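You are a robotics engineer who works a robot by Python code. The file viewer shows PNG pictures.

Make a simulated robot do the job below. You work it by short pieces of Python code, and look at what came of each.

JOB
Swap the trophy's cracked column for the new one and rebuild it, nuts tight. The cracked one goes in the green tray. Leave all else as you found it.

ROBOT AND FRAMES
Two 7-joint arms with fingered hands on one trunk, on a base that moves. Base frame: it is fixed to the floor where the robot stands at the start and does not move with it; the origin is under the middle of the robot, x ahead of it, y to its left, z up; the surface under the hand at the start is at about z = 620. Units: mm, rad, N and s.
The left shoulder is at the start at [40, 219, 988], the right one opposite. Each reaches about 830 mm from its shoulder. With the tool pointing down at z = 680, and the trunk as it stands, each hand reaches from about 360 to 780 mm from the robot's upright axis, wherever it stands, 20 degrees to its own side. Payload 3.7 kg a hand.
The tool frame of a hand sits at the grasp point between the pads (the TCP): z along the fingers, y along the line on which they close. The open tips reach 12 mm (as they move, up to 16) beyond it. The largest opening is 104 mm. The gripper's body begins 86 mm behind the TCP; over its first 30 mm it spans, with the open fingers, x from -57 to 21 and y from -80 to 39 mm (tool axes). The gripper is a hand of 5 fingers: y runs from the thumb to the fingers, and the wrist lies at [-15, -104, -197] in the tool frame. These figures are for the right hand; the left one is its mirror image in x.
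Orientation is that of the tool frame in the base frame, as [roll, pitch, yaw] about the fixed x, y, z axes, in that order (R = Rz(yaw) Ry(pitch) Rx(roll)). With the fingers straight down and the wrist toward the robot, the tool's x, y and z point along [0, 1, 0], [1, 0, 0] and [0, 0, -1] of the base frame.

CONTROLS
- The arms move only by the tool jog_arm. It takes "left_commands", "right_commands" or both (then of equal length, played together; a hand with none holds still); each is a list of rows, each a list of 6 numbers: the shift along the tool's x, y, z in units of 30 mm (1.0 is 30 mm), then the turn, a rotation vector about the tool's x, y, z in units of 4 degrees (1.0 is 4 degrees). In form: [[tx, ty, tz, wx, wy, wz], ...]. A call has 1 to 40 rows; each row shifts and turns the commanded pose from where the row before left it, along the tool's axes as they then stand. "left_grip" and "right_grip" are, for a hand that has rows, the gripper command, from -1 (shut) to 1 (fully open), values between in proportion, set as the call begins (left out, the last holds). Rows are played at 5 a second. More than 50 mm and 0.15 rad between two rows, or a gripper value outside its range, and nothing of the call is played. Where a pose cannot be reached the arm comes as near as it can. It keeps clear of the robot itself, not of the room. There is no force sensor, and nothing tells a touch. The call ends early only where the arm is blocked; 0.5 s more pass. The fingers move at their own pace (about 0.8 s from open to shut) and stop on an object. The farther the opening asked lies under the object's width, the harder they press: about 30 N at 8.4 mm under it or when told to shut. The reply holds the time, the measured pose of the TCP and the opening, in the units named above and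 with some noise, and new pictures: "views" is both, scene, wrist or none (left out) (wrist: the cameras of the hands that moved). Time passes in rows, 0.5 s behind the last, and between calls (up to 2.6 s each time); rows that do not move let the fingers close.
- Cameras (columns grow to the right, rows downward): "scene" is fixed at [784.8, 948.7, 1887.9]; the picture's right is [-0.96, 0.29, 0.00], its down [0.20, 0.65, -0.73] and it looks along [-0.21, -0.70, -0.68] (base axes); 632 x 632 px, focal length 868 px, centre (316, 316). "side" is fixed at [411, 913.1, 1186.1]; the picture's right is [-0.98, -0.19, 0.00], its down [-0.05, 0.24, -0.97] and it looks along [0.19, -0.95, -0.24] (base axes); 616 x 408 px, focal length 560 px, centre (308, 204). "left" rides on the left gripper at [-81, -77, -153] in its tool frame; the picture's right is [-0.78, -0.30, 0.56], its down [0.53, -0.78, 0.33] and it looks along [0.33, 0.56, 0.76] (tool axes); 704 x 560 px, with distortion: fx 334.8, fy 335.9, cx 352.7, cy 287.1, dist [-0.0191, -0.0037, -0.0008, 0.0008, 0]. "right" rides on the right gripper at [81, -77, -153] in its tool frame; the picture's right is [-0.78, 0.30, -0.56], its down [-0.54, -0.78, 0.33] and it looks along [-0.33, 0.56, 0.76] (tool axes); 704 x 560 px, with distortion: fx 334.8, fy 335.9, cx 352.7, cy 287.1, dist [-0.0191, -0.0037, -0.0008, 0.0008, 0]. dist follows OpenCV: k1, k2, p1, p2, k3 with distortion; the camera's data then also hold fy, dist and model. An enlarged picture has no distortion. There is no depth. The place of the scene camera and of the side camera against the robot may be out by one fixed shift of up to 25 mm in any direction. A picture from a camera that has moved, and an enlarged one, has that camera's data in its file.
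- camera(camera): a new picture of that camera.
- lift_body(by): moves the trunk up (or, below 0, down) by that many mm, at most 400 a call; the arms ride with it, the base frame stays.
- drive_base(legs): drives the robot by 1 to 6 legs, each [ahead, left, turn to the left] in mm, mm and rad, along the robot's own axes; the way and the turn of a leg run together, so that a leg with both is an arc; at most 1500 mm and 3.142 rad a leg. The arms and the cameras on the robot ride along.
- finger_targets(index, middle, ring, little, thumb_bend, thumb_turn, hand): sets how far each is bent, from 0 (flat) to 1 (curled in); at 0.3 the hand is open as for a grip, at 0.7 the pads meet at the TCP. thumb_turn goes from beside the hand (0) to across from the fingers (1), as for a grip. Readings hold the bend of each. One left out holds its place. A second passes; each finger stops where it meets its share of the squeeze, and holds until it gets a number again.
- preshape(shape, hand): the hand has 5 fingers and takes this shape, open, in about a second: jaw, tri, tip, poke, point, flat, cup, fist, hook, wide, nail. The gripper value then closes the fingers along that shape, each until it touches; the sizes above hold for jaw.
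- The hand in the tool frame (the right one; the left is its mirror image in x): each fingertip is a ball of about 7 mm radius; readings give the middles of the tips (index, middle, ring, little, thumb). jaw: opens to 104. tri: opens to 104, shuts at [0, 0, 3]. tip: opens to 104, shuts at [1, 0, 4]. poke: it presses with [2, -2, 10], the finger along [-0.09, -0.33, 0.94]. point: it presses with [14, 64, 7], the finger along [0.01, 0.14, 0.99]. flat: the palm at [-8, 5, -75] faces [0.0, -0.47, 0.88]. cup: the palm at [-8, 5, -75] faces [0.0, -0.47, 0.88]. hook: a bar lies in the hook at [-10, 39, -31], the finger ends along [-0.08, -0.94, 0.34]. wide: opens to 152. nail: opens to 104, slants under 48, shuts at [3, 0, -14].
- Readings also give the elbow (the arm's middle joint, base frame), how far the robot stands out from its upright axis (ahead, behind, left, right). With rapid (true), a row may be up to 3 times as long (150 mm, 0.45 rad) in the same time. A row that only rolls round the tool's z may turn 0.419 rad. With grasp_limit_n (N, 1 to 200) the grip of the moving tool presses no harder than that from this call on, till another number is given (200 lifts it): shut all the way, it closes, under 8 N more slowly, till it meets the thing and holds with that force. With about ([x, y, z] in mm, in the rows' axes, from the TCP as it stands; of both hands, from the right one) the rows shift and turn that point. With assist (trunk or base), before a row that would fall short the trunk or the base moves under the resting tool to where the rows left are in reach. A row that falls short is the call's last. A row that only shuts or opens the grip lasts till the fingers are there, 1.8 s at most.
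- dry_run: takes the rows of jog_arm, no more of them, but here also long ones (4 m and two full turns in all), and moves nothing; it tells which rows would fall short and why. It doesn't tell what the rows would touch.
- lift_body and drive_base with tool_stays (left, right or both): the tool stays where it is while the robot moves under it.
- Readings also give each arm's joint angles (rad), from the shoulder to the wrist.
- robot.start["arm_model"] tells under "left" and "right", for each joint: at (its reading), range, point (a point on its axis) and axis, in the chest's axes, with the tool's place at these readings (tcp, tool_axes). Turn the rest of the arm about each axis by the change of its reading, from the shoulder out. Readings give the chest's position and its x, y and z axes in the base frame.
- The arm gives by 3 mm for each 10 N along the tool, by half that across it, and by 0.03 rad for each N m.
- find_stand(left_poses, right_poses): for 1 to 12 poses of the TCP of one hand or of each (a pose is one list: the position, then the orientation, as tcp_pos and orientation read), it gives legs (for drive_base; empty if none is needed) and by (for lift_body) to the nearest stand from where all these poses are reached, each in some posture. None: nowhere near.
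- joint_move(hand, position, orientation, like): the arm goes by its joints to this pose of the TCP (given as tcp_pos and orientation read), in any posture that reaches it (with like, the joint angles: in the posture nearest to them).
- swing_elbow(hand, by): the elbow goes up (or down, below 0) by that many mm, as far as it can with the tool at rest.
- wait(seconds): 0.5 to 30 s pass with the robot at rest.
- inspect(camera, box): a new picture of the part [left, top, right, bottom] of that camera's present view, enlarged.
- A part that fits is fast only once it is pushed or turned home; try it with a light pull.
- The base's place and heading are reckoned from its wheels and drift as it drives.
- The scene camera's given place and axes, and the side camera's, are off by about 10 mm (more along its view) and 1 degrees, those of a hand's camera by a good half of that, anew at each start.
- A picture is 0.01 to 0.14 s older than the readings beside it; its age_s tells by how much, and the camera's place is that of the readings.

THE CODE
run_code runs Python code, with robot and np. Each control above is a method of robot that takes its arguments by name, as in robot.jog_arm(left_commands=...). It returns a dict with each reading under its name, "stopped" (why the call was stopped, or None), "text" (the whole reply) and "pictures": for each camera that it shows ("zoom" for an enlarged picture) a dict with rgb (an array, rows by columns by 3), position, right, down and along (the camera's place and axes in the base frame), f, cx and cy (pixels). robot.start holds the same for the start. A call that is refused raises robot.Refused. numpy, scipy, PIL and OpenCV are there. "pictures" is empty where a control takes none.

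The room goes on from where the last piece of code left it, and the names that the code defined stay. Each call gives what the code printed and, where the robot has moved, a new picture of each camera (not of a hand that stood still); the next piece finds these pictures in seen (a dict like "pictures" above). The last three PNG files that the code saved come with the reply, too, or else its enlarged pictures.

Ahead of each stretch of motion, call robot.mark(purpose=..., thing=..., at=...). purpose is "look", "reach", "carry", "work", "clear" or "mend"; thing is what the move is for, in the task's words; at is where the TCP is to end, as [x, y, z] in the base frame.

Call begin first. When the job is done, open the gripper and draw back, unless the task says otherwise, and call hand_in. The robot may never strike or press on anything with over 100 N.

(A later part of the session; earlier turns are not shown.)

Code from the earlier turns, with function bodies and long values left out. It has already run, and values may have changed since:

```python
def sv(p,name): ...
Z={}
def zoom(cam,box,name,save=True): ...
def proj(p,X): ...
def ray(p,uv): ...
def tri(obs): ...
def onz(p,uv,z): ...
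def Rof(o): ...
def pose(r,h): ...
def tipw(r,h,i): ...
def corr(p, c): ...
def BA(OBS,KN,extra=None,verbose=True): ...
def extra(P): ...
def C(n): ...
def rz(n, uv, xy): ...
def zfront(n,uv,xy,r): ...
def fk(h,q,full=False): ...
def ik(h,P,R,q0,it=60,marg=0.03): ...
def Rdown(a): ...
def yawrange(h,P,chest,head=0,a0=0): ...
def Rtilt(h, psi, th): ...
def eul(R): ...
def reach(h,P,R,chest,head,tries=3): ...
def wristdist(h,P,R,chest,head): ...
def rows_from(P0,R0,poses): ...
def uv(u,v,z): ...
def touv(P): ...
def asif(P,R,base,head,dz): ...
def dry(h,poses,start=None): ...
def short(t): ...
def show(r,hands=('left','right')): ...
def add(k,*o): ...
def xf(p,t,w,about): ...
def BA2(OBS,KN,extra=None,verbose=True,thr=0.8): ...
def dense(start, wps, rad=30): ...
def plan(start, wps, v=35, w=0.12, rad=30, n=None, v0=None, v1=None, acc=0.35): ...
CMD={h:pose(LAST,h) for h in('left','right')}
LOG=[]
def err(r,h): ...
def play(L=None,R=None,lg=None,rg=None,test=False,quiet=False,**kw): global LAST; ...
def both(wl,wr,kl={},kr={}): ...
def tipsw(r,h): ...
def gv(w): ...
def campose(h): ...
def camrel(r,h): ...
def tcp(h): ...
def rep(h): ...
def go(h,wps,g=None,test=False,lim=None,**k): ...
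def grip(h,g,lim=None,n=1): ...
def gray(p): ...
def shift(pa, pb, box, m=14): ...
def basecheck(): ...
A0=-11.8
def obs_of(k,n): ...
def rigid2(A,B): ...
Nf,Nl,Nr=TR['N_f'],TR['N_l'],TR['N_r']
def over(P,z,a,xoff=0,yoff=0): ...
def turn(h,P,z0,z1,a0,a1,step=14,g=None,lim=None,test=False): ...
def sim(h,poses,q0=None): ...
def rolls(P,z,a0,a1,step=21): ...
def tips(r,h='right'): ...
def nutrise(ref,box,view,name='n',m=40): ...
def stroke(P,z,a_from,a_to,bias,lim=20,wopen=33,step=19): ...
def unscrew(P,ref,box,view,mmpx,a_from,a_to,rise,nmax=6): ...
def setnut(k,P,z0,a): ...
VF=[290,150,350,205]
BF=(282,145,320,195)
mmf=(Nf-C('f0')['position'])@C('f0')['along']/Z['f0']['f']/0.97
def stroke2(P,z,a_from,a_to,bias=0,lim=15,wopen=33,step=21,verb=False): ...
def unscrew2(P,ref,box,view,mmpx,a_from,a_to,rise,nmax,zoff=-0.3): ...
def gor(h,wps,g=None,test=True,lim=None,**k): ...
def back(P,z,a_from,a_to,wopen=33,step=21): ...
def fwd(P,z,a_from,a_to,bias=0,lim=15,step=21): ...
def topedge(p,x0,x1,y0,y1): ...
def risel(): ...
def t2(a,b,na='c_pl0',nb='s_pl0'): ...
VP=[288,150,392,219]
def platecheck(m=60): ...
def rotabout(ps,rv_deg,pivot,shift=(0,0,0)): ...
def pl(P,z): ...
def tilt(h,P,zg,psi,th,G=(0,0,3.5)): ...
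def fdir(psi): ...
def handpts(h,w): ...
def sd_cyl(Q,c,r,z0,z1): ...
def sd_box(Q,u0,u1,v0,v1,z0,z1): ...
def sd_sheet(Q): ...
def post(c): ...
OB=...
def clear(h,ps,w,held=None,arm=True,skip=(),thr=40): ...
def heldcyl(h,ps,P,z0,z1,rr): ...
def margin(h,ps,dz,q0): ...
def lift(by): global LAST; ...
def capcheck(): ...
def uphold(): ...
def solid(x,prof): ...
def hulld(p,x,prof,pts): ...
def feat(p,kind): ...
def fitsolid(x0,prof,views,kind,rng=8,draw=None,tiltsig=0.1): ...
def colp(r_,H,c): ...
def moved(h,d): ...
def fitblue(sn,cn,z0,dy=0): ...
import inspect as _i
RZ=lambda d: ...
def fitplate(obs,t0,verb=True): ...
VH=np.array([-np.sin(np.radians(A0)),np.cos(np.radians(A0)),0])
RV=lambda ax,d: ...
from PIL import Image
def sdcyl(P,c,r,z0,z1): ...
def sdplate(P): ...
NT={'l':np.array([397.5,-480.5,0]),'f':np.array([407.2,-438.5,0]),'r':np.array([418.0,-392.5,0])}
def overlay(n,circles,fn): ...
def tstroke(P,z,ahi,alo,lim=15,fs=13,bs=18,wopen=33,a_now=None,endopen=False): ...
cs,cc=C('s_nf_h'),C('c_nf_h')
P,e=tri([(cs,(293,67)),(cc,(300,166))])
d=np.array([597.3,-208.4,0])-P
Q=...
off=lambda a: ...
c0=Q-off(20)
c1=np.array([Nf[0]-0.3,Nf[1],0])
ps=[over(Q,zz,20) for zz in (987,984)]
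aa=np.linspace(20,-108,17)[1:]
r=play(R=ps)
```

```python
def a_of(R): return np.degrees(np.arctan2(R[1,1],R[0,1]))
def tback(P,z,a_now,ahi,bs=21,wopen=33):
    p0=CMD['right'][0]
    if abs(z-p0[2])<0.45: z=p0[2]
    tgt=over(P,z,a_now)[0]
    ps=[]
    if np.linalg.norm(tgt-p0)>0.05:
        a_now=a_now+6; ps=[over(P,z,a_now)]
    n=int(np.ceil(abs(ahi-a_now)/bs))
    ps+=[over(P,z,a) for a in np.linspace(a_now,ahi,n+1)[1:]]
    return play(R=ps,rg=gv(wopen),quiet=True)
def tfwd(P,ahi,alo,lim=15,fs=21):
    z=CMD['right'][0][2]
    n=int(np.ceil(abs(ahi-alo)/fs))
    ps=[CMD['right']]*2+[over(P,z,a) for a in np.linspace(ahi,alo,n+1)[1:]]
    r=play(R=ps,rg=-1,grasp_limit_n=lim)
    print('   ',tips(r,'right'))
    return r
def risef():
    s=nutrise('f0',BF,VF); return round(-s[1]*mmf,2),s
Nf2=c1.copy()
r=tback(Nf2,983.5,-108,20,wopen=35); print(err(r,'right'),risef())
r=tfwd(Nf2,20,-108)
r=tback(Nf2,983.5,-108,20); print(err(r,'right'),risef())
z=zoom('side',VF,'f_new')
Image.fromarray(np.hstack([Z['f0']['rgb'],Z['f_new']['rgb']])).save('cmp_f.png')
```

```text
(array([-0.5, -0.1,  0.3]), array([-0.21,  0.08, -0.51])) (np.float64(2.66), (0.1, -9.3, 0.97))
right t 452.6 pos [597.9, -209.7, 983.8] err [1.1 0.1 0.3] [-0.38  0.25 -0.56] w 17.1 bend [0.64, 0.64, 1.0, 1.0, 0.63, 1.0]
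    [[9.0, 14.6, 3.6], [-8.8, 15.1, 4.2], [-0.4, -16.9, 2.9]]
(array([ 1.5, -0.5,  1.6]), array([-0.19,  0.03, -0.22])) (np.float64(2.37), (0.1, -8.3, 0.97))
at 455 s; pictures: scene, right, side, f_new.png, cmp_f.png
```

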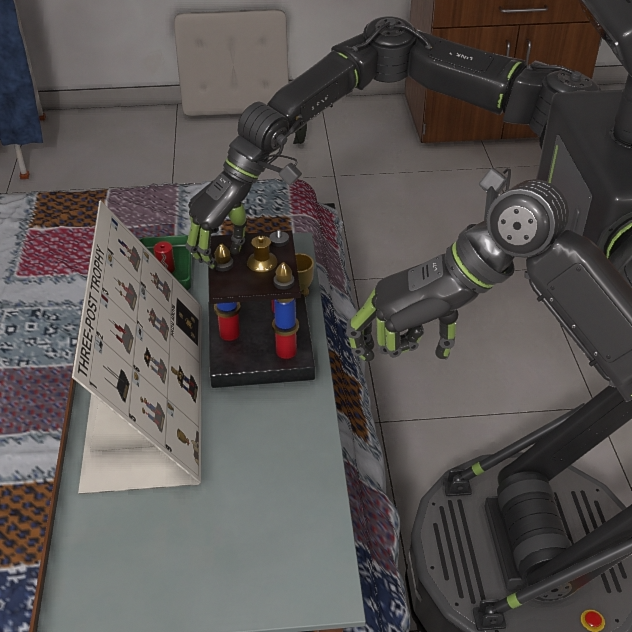

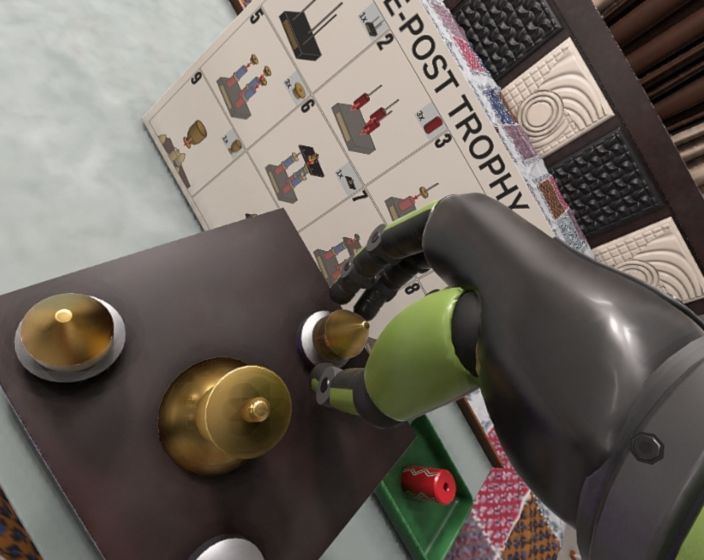

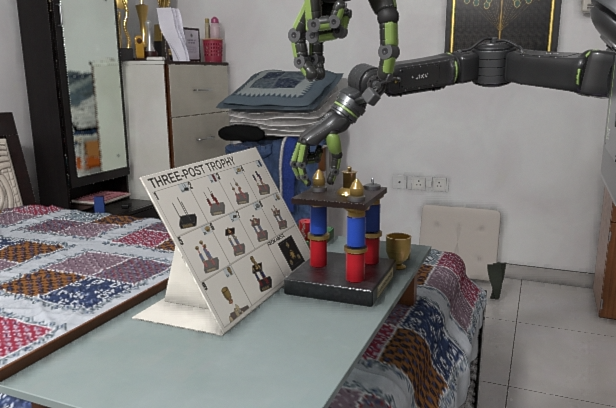

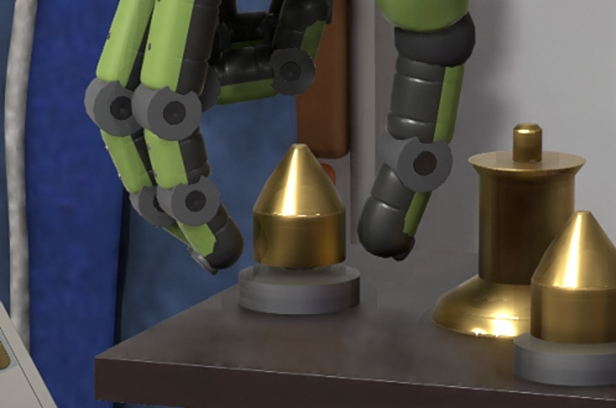

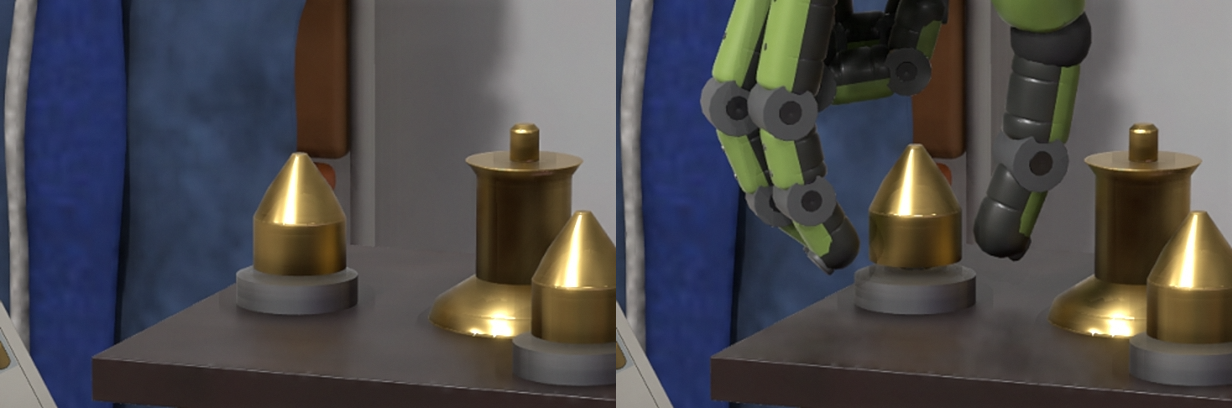

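```python
rs=2.37
for k in range(7):
    r=tfwd(Nf2,20,-108)
    if r['stopped']: break
    zz=981.0+max(0,rs-0.5); zz=zz if CMD['right'][0][2]-zz>0.9 else CMD['right'][0][2]
    r=tback(Nf2,zz,-108,20)
    if r['stopped']: break
    rs_old=rs; rs,s=risef(); print('rise',rs,s,'z',round(zz,1),err(r,'right')[0])
    if rs<0.35 or rs_old-rs<0.15 or s[2]<0.9: break
basecheck()
z=zoom('side',VF,'f_new')
```

```text
right t 457.9 pos [596.3, -208.8, 985.3] err [-0.5  1.   1.8] [ 0.03 -0.01 -0.74] w 17.3 bend [0.64, 0.65, 1.0, 1.0, 0.63, 1.0]
    [[9.0, 14.8, 3.9], [-10.2, 15.3, 2.6], [-1.9, -17.2, 3.5]]
rise 1.97 (0.2, -6.9, 0.97) z 983.5 [ 0.6 -0.7  1. ]
right t 463.0 pos [597.8, -208.5, 984.5] err [1.  1.3 1. ] [ 0.29  0.21 -0.85] w 18.3 bend [0.64, 0.64, 1.0, 1.0, 0.62, 1.0]
    [[9.5, 15.7, 4.2], [-9.2, 15.2, 3.0], [-1.4, -17.7, 1.7]]
rise 1.69 (0.2, -5.9, 0.97) z 982.5 [-0.1  0.8  1.7]
right t 467.8 pos [596.8, -208.9, 984.0] err [-0.   0.9  1.5] [ 0.21  0.17 -0.91] w 16.6 bend [0.64, 0.64, 1.0, 1.0, 0.62, 1.0]
    [[8.9, 14.6, 3.7], [-9.3, 15.1, 4.3], [-1.4, -18.0, 2.2]]
rise 1.34 (0.2, -4.7, 0.97) z 982.5 [ 0.6 -0.6  1.8]
right t 473.0 pos [596.7, -208.8, 983.2] err [-0.1  1.   0.7] [-0.03  0.19 -0.62] w 18.3 bend [0.64, 0.65, 1.0, 1.0, 0.62, 1.0]
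    [[7.7, 15.1, 4.0], [-10.2, 14.1, 3.5], [-1.2, -18.6, 2.8]]
rise 0.91 (-0.1, -3.2, 0.97) z 982.5 [0.4 0.6 1.2]
right t 479.1 pos [598.2, -209.7, 982.5] err [1.4 0.1 0. ] [ 0.03 -0.01 -0.22] w 18.2 bend [0.65, 0.64, 1.0, 1.0, 0.62, 1.0]
    [[9.1, 15.5, 3.0], [-10.0, 15.0, 3.3], [-0.3, -18.5, 2.5]]
rise 0.66 (-0.0, -2.3, 0.97) z 981.4 [-0.1 -0.5  0.7]
right t 484.8 pos [597.2, -209.3, 982.8] err [0.4 0.5 1.4] [-0.16  0.17 -0.39] w 19.6 bend [0.63, 0.64, 1.0, 1.0, 0.62, 1.0]
    [[9.4, 15.8, 4.1], [-8.6, 15.4, 3.0], [0.0, -18.7, 2.6]]
rise 0.34 (0.1, -1.2, 0.98) z 981.4 [ 0.1 -0.8  1.3]
  base shift px: side (-0.1, 0.0, 1.0) (-0.2, 0.0, 0.99) scene (-0.8, -0.0, 1.0) (-0.8, 0.1, 1.0)
at 487 s; pictures: scene, side, f_new.png
```

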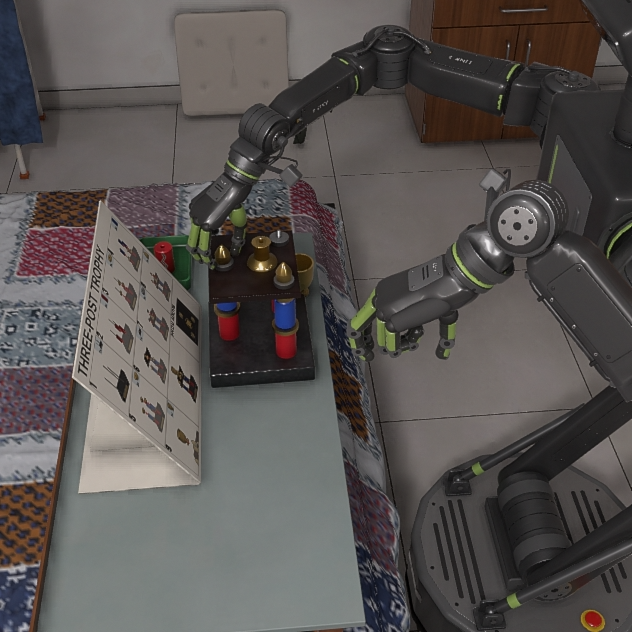

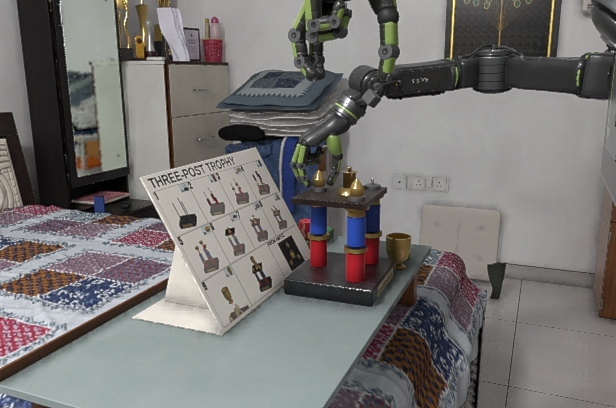

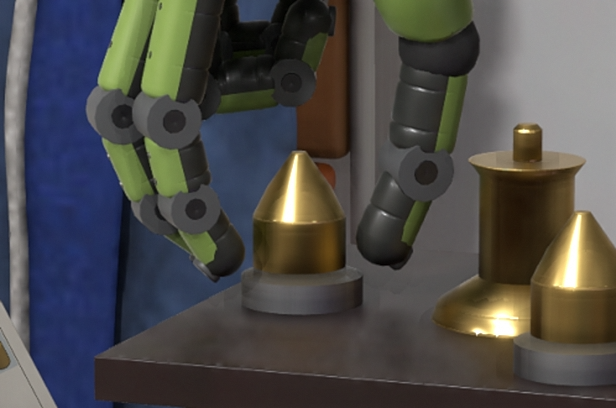

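```python
r=tfwd(Nf2,20,-108,lim=20)
r=tback(Nf2,981.4,-108,20)
rs,s=risef(); print('rise',rs,s)
if rs<0.15:
    r=tfwd(Nf2,20,-80,lim=28,fs=11)
    rep('right')
else:
    print('not yet')
basecheck()
z=zoom('side',VF,'f_new')
z=zoom('right',[250,270,400,390],'h_nf_t')
```

```text
right t 490.0 pos [597.2, -210.2, 982.7] err [ 0.4 -0.4  1.3] [-0.05  0.32 -0.85] w 17.3 bend [0.64, 0.65, 1.0, 1.0, 0.62, 1.0]
    [[8.0, 15.6, 4.2], [-10.3, 14.8, 3.1], [-1.0, -17.9, 3.1]]
rise 0.14 (0.1, -0.5, 0.97)
right t 495.5 pos [597.4, -210.3, 982.9] err [ 0.6 -0.5  1.5] [-0.15 -0.32 -0.72] w 15.3 bend [0.65, 0.65, 1.0, 1.0, 0.62, 1.0]
    [[8.6, 13.8, 4.2], [-10.0, 13.3, 2.9], [0.3, -17.2, 3.4]]
  cam-tcp [ 597.9 -209.3  981.6] err [1.1 0.5 0.2] [-0.08 -0.33 -0.83]
  base shift px: side (-0.1, -0.0, 1.0) (-0.1, 0.0, 1.0) scene (-0.8, -0.1, 1.0) (-0.8, 0.1, 1.0)
at 496 s; pictures: scene, right, side, f_new.png, h_nf_t.png
```

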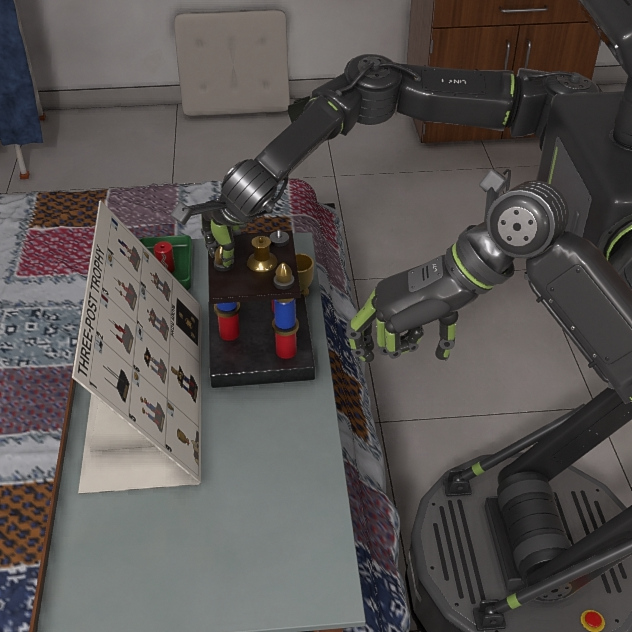

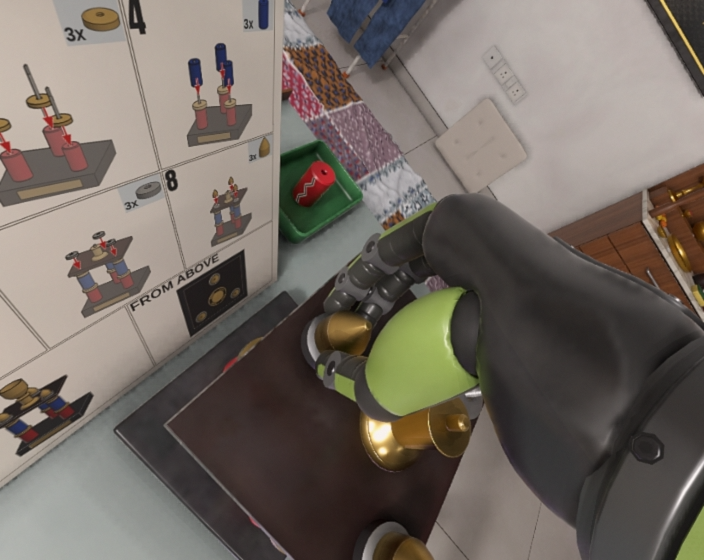

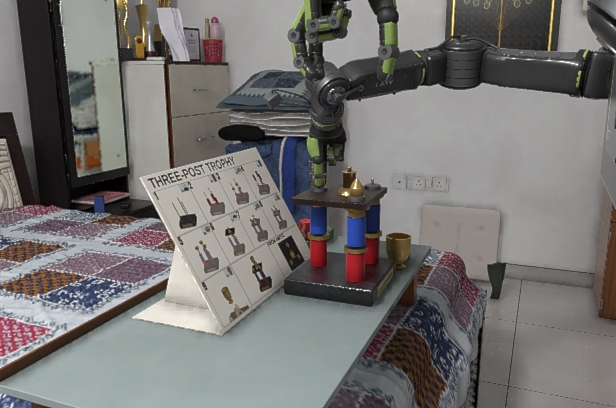

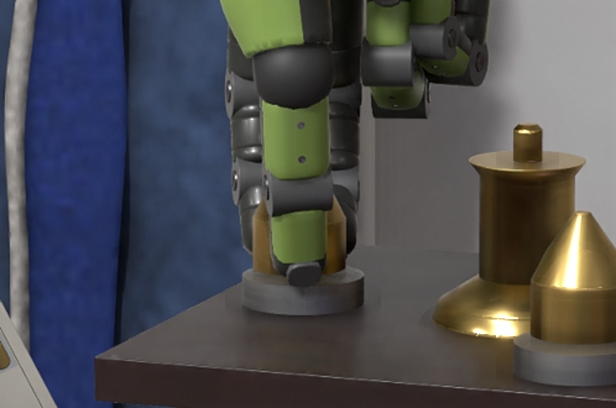

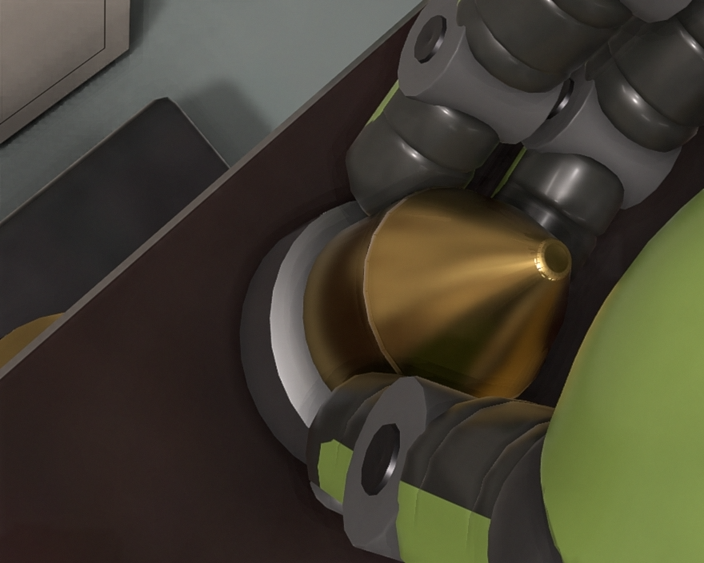

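```python
r=play(R=[over(Nf2,CMD['right'][0][2],a) for a in (-89,-98,-108)]); print(tips(r,'right')); rep('right')
z=zoom('side',VF,'f_new')
z=zoom('right',[250,270,400,390],'h_nf_t')
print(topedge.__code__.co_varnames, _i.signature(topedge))
```

```text
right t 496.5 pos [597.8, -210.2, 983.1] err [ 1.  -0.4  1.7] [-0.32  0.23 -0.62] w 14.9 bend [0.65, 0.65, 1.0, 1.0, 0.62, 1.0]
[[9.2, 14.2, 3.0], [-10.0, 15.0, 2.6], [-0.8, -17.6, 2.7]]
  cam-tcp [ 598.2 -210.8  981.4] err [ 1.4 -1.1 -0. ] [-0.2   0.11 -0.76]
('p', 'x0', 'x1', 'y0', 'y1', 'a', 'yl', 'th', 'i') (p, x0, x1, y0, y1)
at 496 s; pictures: scene, right, side, f_new.png, h_nf_t.png
```

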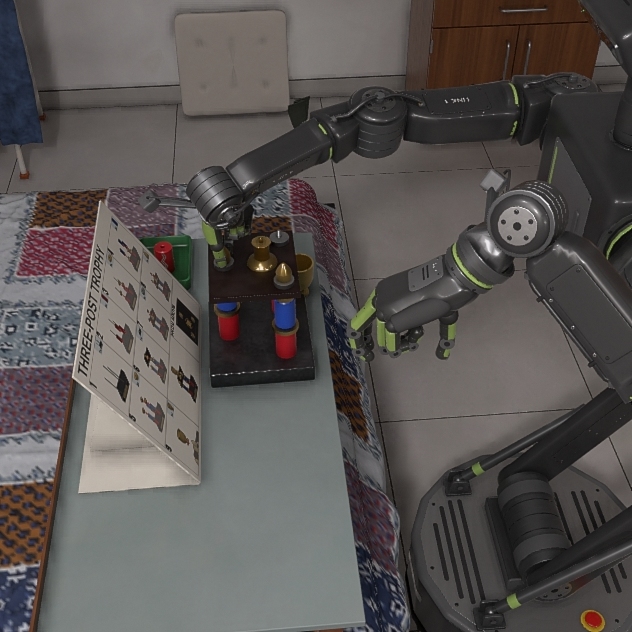

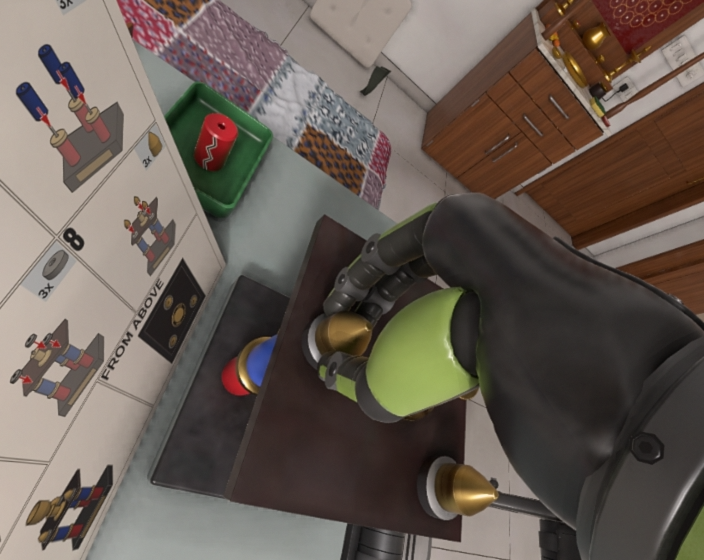

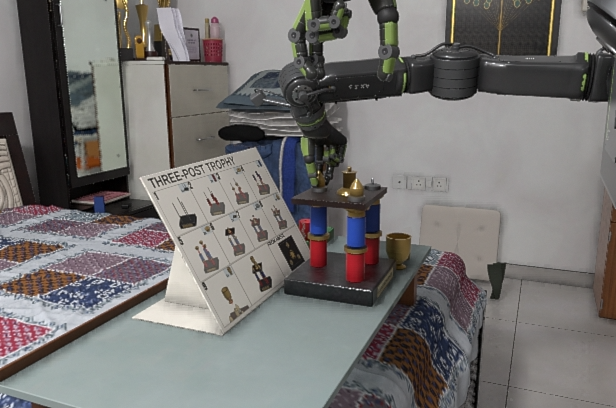

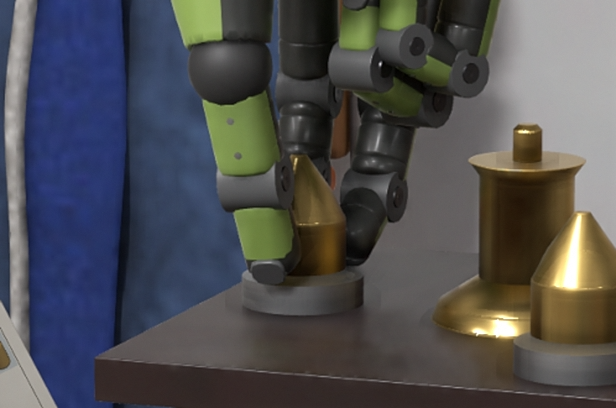

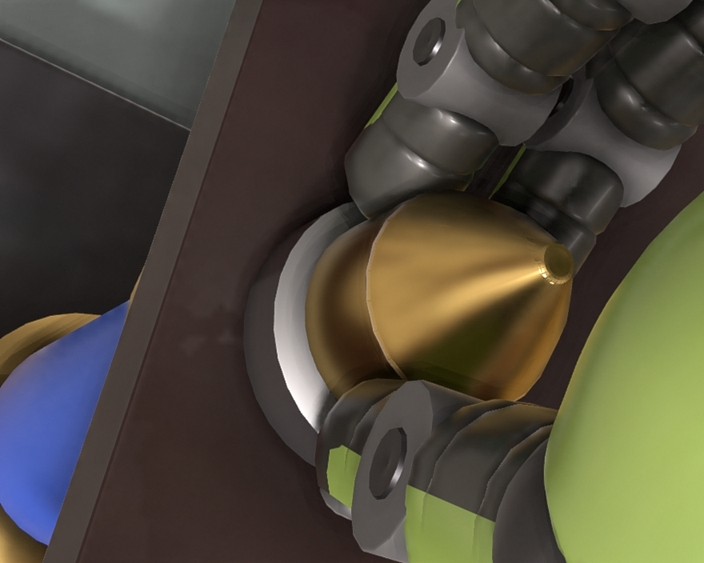

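```python
r=tback(Nf2,981.4,-108,20)
print([risef() for _ in range(3)])
r=tfwd(Nf2,20,-50,lim=28,fs=10); rep('right')
basecheck()
z=zoom('side',VF,'f_new')
z=zoom('right',[250,270,400,390],'h_nf_t')
```

```text
[(np.float64(-0.14), (0.2, 0.5, 0.98)), (np.float64(-0.14), (0.2, 0.5, 0.98)), (np.float64(-0.14), (0.2, 0.5, 0.98))]
right t 501.6 pos [596.7, -209.4, 981.3] err [-0.1  0.4 -0.1] [-0.17 -0.29 -0.01] w 14.7 bend [0.66, 0.63, 1.0, 1.0, 0.63, 1.0]
    [[10.0, 13.8, 2.4], [-7.6, 17.4, 3.2], [-8.0, -14.4, 2.5]]
  cam-tcp [ 596.3 -208.   981.1] err [-0.5  1.8 -0.3] [-0.09 -0.32 -0.08]
  base shift px: side (-0.1, -0.0, 0.99) (-0.1, -0.0, 0.99) scene (-0.8, -0.1, 1.0) (-0.9, 0.1, 1.0)
at 502 s; pictures: scene, right, side, f_new.png, h_nf_t.png
```

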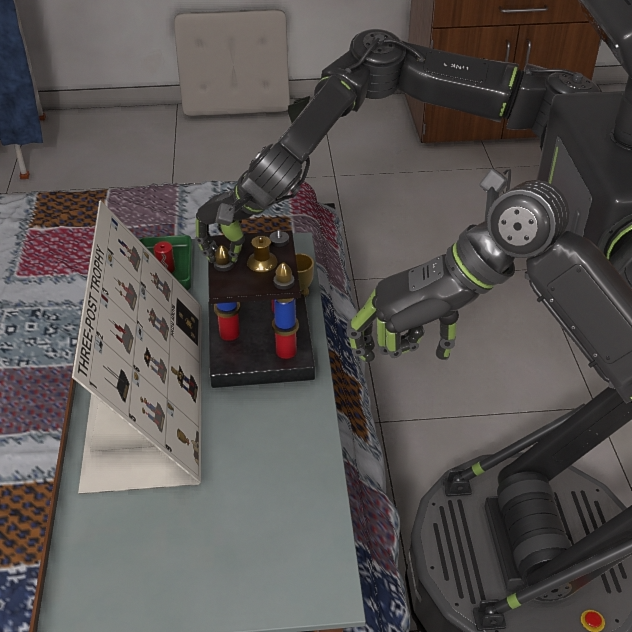

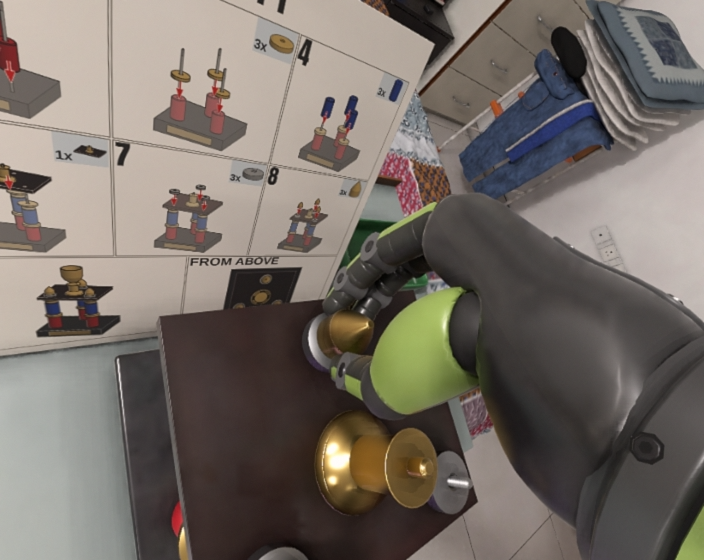

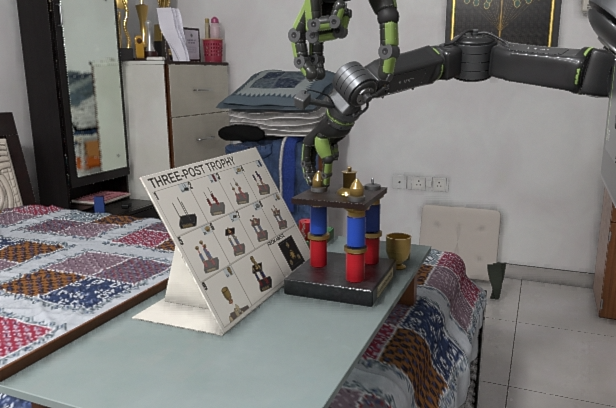

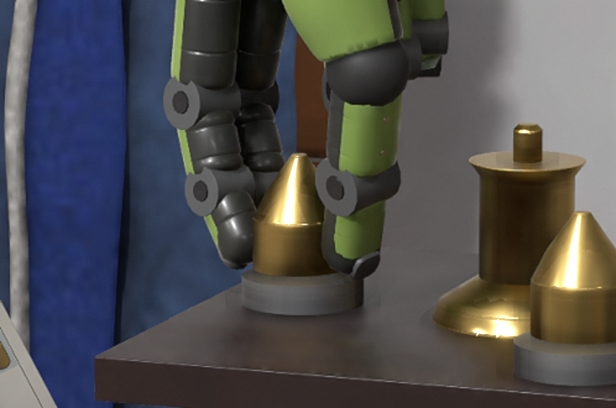

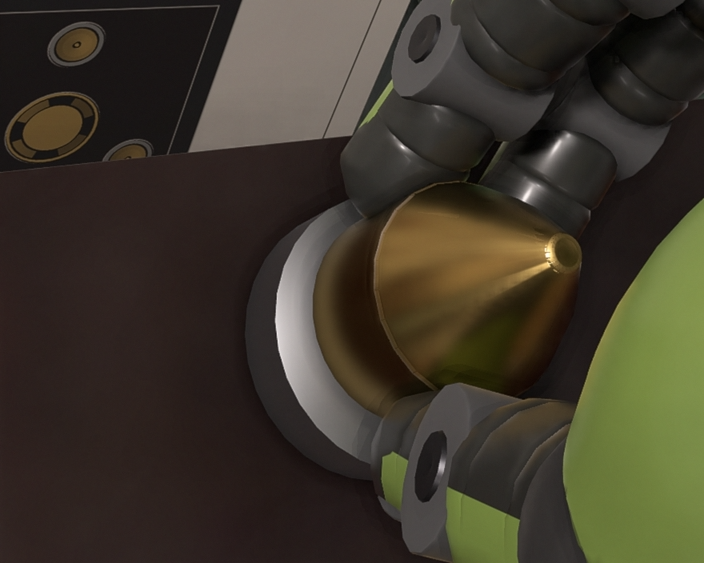

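```python
print(risef())
OB['nut_f']=lambda P: np.minimum(sdcyl(P,Nf,13,969,986),sdcyl(P,Nf,6,969,1004))
robot.mark(purpose='clear',thing='nut',at=[float(Nf2[0]),float(Nf2[1]),1040.0])
r=grip('right',gv(44))
print(risef())
wps=[over(Nf2,1042,-50),over(uv(585,-215,0),1040,-35),over(NT['r']+np.array([8,-3,0]),930,A0),over(NT['r'],860,A0),over(NT['r'],822,A0)]
ps=plan(CMD['right'],wps,v=45,w=0.14,rad=30,v1=14)
clear('right',ps+[over(NT['r'],776,A0)],44)
for p,R in ps: print(np.round(p,1),np.round(touv(p),1))
ok=play(R=ps,test=True)
```

```text
(np.float64(-0.03), (-1.3, 0.1, 0.96))
right t 503.1 pos [596.7, -209.7, 981.6] err [-0.1  0.1  0.2] [-0.23 -0.04 -0.58] w 44.0 bend [0.53, 0.53, 0.96, 0.96, 0.52, 1.0]
  cam-tcp [ 598.1 -210.3  981.2] err [ 1.3 -0.5 -0.2] [-0.28 -0.08 -0.5 ]
  tips [[8.6, 29.5, 4.0], [-9.3, 29.4, 3.9], [0.0, -30.1, 3.0]]
(np.float64(-0.0), (-1.1, 0.0, 0.98))
clearance {'table': (0.5, 12.5, (9, 28, 3)), 'post_f': (18.9, 0.0, (9, 28, 3)), 'cup': (26.3, 12.5, (9, 28, 3)), 'nuts': (8.5, 12.5, (0, -29, 3)), 'plate': (19.3, 0.0, (-9, 28, 3)), 'riser': (21.4, 0.0, (0, -33, -18)), 'rods': (14.7, 0.0, (9, 28, 3)), 'nut_f': (8.8, 0.0, (9, 28, 3))}
[ 596.8 -209.8 1002.1] [ 627.1  -83.3 1002.1]
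[ 592.5 -217.4 1035.5] [ 624.4  -91.6 1035.5]
[ 571.5 -254.5 1041.3] [ 611.4 -132.3 1041.3]
[ 549.8 -292.8 1040.6] [ 598.  -174.2 1040.6]
[ 525.9 -328.5 1033.9] [ 582.  -214.  1033.9]
[ 498.3 -349.5 1007.3] [ 559.3 -240.2 1007.3]
[ 470.9 -367.   977.7] [ 536.  -262.9  977.7]
[ 443.5 -384.5  948. ] [ 512.7 -285.7  948. ]
[ 424.9 -394.   910.1] [ 496.5 -298.8  910.1]
[ 420.2 -392.7  870.4] [ 491.6 -298.5  870.4]
[ 418.7 -392.2  841. ] [ 490.1 -298.3  841. ]
[ 418.7 -392.2  822. ] [ 490.1 -298.3  822. ]
dry [12] every row is in reach
at 503 s; pictures: scene, right, side, 904_zoom.png, 907_zoom.png
```

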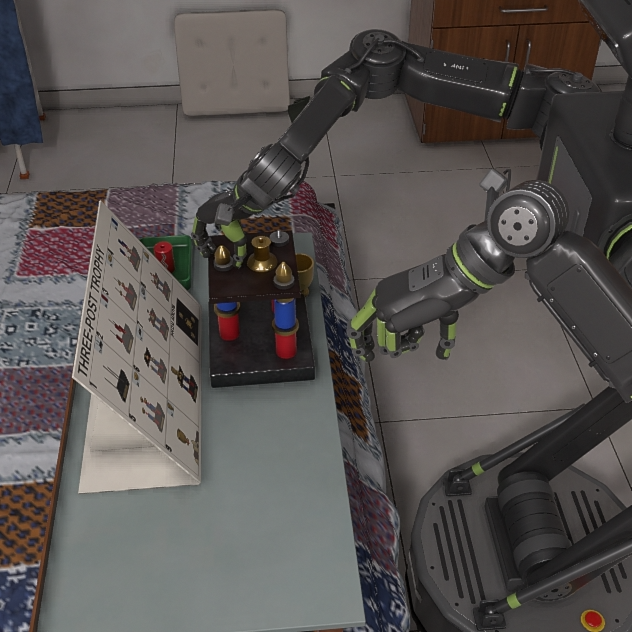

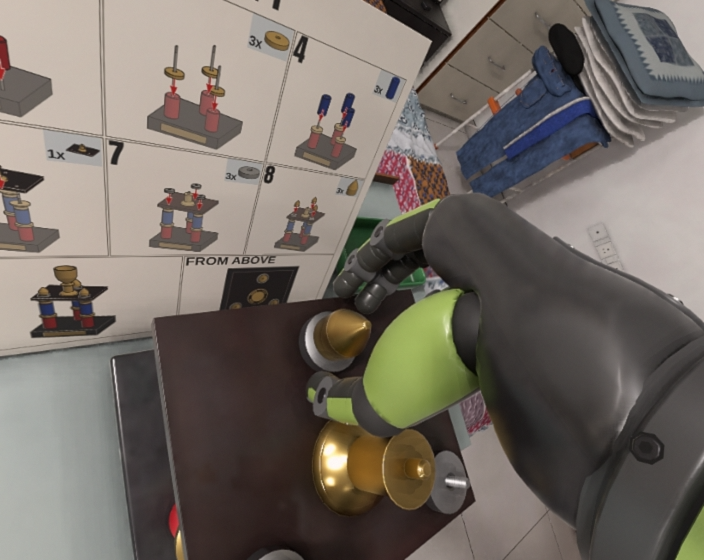

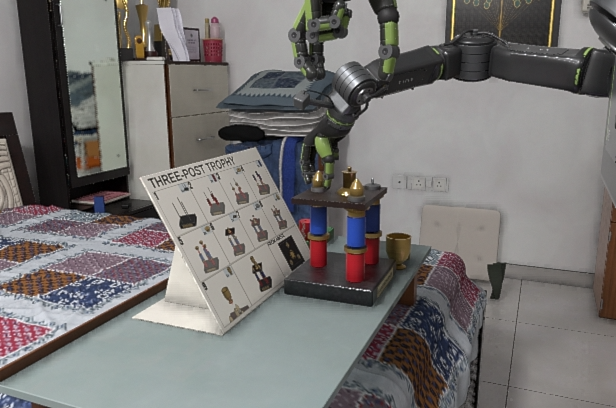

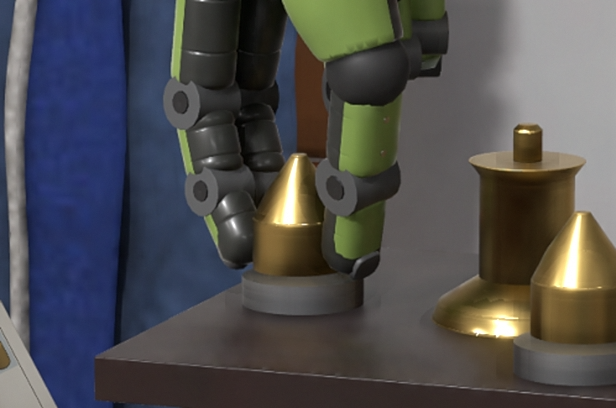

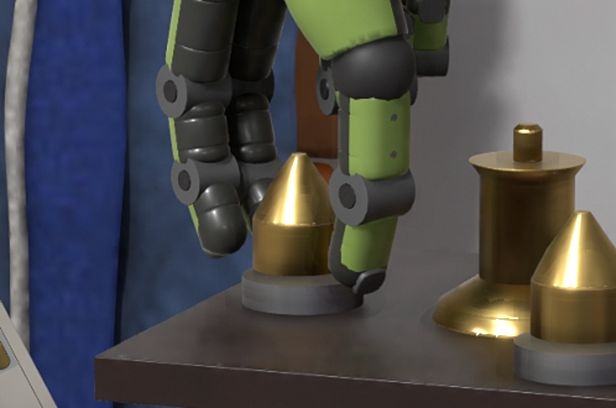

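```python
robot.mark(purpose='reach',thing='nut',at=[float(NT['r'][0]),float(NT['r'][1]),776.0])
r=play(R=ps); rep('right')
z=zoom('right',[230,280,380,400],'h_nr')
print([risef() for _ in range(2)],[round(float(risel()),2) for _ in range(2)])
z=zoom('side',VP,'s_after_f')
```

```text
right t 506.5 pos [417.8, -390.6, 822.9] err [-0.9  1.6  0.9] [ 0.    0.02 -0.62] w 43.9 bend [0.53, 0.53, 0.95, 0.96, 0.52, 1.0]
  cam-tcp [ 417.4 -390.7  823.2] err [-1.3  1.5  1.2] [ 0.21 -0.01 -0.71]
[(np.float64(-0.09), (-0.7, 0.3, 1.0)), (np.float64(-0.09), (-0.7, 0.3, 1.0))] [-0.08, -0.08]
at 507 s; pictures: scene, right, side, h_nr.png, s_after_f.png
```

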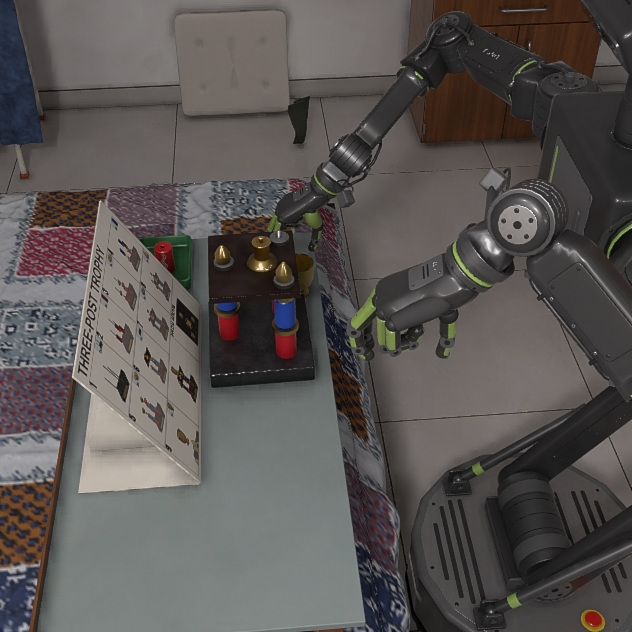

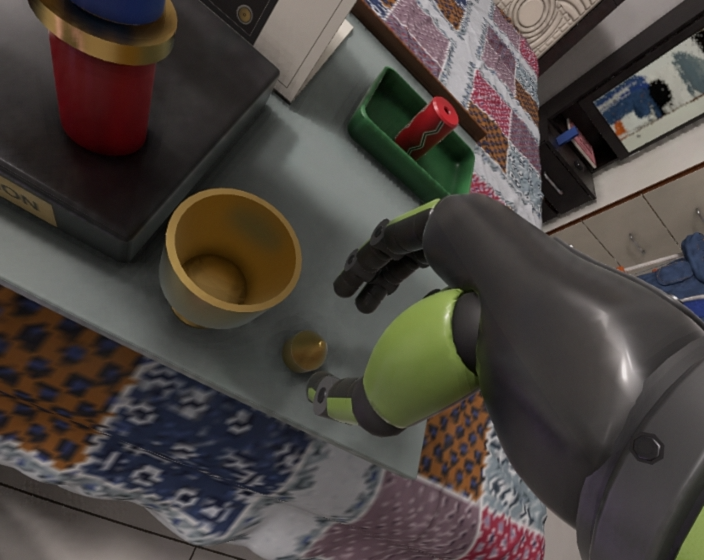

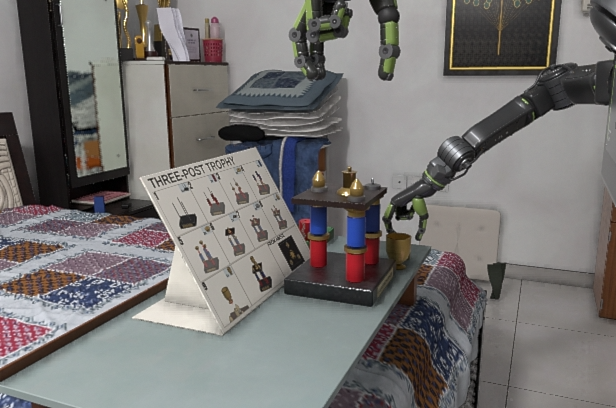

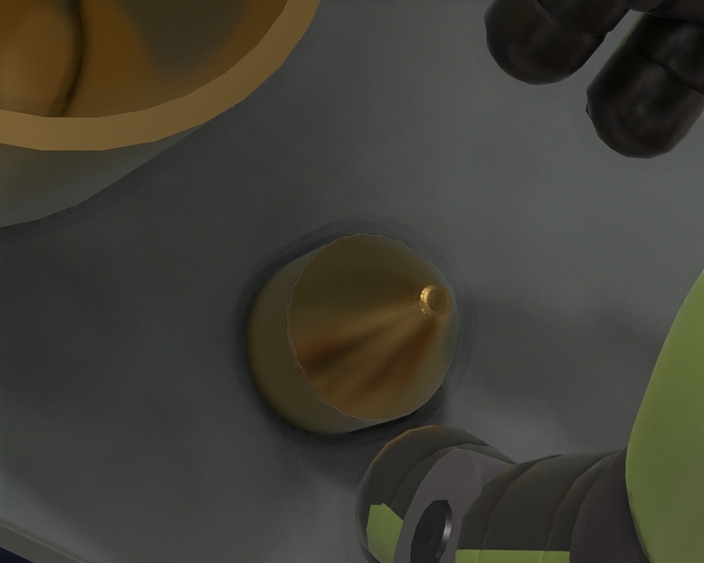

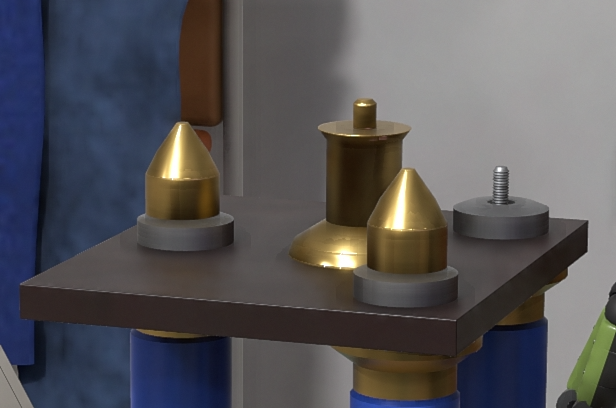

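```python
P=NT['r']-2.3*VH
r=go('right',[over(P,805,A0),over(P,775.8,A0)],v=16,v1=5)
if abs(r['right_tcp_pos'][2]-776.7)<3:
    r=grip('right',-1,lim=15)
z=zoom('right',[250,260,400,380],'h_nr_g')
for i,(h,cm,rr) in enumerate(LOG):
    if h=='right' and np.hypot(*(cm[0][:2]-Nr[:2]))<5:
        p,R=cm
        print(i,round(rr['t'],1),np.round(p,1),round(a_of(R)),np.round(np.array(rr['right_tcp_pos'])-p,1),rr['right_grip_width'])
del OB['nuts']
wps=[over(P,880,A0),over(uv(505,-250,0),1010,A0+10),over(Nr,1042,14),over(Nr,1002,14)]
ps=plan(CMD['right'],wps,v=42,w=0.14,rad=30,v1=5)
clear('right',ps,20)
for p,R in ps: print(np.round(p,1),np.round(touv(p),1))
ok=play(R=ps,test=True)
```

```text
right t 507.9 pos [416.5, -392.8, 775.9] err [-1.7  1.7  0.1] [ 0.    0.02 -0.62] w 43.9 bend [0.53, 0.53, 0.95, 0.96, 0.52, 1.0]
  cam-tcp [ 416.7 -392.2  776.4] err [-1.5  2.2  0.6] [ 0.11  0.01 -0.61]
right t 509.4 pos [416.4, -393.0, 776.0] err [-1.8  1.5  0.2] [ 0.    0.02 -0.62] w 21.6 bend [0.63, 0.64, 0.95, 0.96, 0.61, 1.0]
  cam-tcp [ 416.6 -392.4  776.6] err [-1.6  2.   0.8] [ 0.08 -0.   -0.63]
  tips [[9.4, 17.9, 4.6], [-8.5, 15.3, 3.8], [0.0, -18.9, 2.9]]
14 31.4 [ 489.1 -246.7  982.5] -160 [-0.3  0.1  1.4] 45.5
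15 32.5 [ 489.1 -246.7  981.5] -160 [-0.2 -0.5  0.7] 26.0
16 34.1 [ 489.1 -246.7  981.5] -120 [-0.1  0.   0.2] 16.4
17 36.4 [ 489.1 -246.7  981.5] 18 [-1.3  0.1  0.8] 15.2
18 41.5 [ 489.1 -246.7  981.5] 48 [0.2 0.4 2.9] 39.0
19 43.2 [ 489.1 -246.7  981.5] 48 [0.4 0.  1.2] 17.9
20 47.8 [ 489.1 -246.7  983. ] 14 [-0.2 -0.9  1.4] 16.0
21 48.2 [ 489.1 -246.7  986. ] 14 [-0.3 -1.  -1.2] 16.1
22 52.9 [ 489.1 -246.7  982.3] 88 [-0.1  0.4  0.7] 34.7
23 57.5 [ 489.1 -246.7  985.3] 14 [-1.3  0.5  0.9] 17.9
24 58.0 [ 489.1 -246.7  988. ] 14 [-1.3  0.5 -1.6] 17.8
25 62.5 [ 489.1 -246.7  983.3] 88 [0.4 1.  2.1] 33.4
26 64.3 [ 489.1 -246.7  983.3] 88 [0.5 0.9 1.8] 19.6
27 68.4 [ 489.1 -246.7  987.3] 14 [-0.2 -0.4 -1.7] 17.3
28 73.4 [ 489.1 -246.7  983.8] 88 [-1.   0.5  0.4] 34.9
29 75.1 [ 489.1 -246.7  983.8] 88 [-0.8  0.2  0.3] 19.0
30 79.2 [ 489.1 -246.7  988.4] 14 [-1.1  0.7  1.7] 18.7
clearance {'table': (9.6, 0.0, (9, 16, 3)), 'post_r': (12.3, 11.5, (0, -17, 3)), 'cup': (23.9, 2.0, (9, 16, 3)), 'plate': (29.5, 11.5, (9, 16, 3)), 'riser': (12.3, 11.5, (9, 35, -7)), 'rods': (12.7, 11.5, (0, -17, 3))}
[ 418.2 -394.5  794.4] [ 490.1 -300.6  794.4]
[ 418.2 -394.5  826.3] [ 490.1 -300.6  826.3]
[ 418.6 -393.7  866.2] [ 490.3 -299.8  866.2]
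[ 423.  -385.5  904.9] [ 492.9 -290.9  904.9]
[ 430.1 -372.3  941.9] [ 497.2 -276.5  941.9]
[ 437.2 -359.1  978.9] [ 501.4 -262.1  978.9]
[ 447.7 -337.9 1010.2] [ 507.3 -239.2 1010.2]
[ 463.2 -304.  1023.9] [ 515.5 -202.8 1023.9]
[ 477.9 -271.5 1034.1] [ 523.3 -168.  1034.1]
[ 488.4 -248.2 1029.9] [ 528.8 -143.1 1029.9]
[ 489.1 -246.7 1011.4] [ 529.2 -141.5 1011.4]
[ 489.1 -246.7 1002. ] [ 529.2 -141.5 1002. ]
dry [12] every row is in reach
at 509 s; pictures: scene, right, side, h_nr_g.png
```

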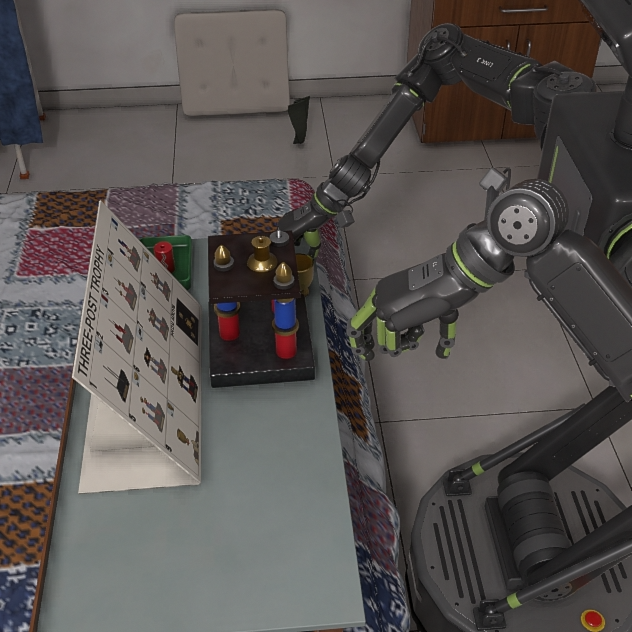

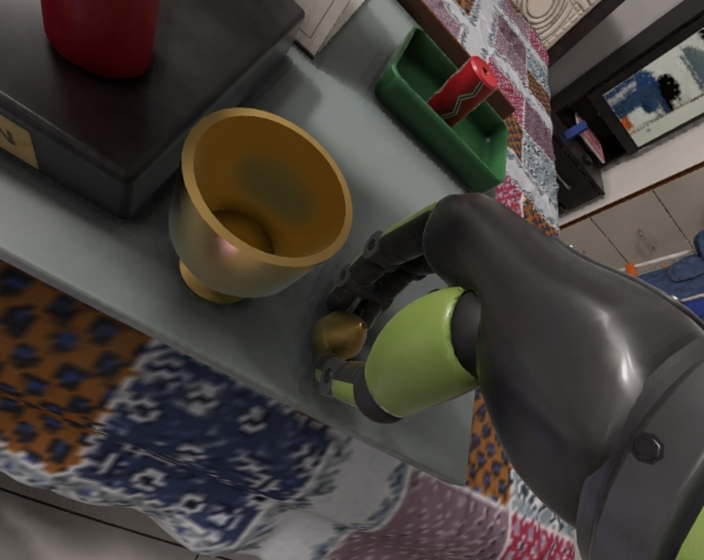

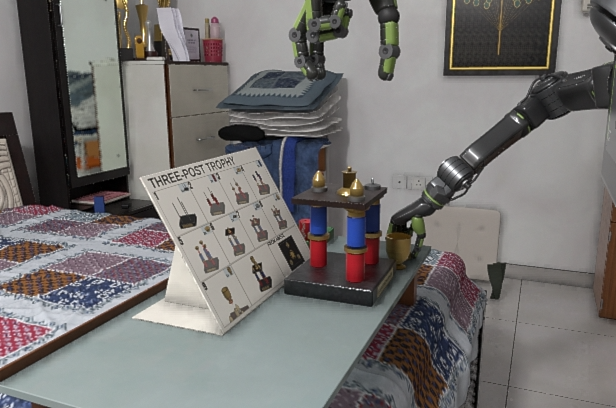

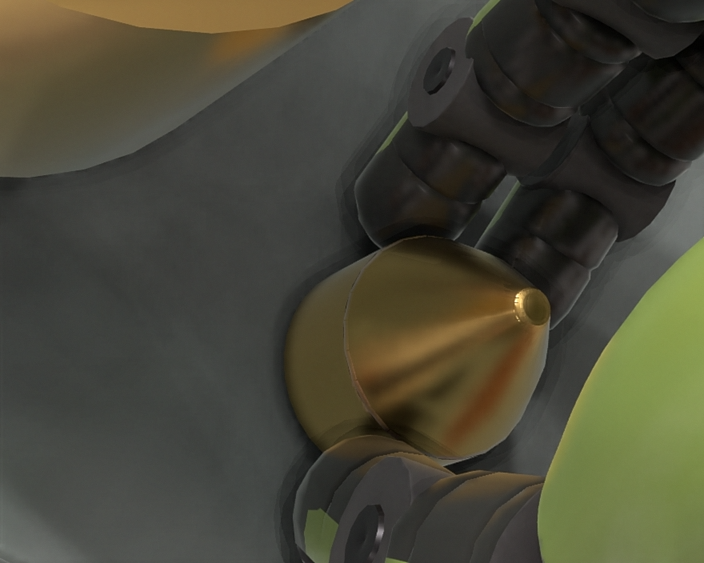

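```python
robot.mark(purpose='carry',thing='nut',at=[float(Nr[0]),float(Nr[1]),984.5])
r=play(R=ps); rep('right'); print(tips(r,'right'))
z=zoom('side',[343,154,403,194],'s_nr_h')
z=zoom('scene',[255,200,303,248],'c_nr_h')
z=zoom('right',[250,270,400,390],'h_nr_h')
```

```text
right t 512.2 pos [489.7, -246.1, 1002.9] err [0.6 0.6 0.9] [ 0.22  0.32 -0.64] w 18.6 bend [0.63, 0.64, 1.0, 1.0, 0.62, 1.0]
  cam-tcp [ 489.6 -246.3 1000. ] err [ 0.5  0.5 -2. ] [ 0.14  0.38 -0.81]
[[9.5, 16.5, 4.3], [-8.0, 14.9, 3.7], [0.1, -17.0, 3.6]]
at 512 s; pictures: scene, right, side, s_nr_h.png, c_nr_h.png, h_nr_h.png
```

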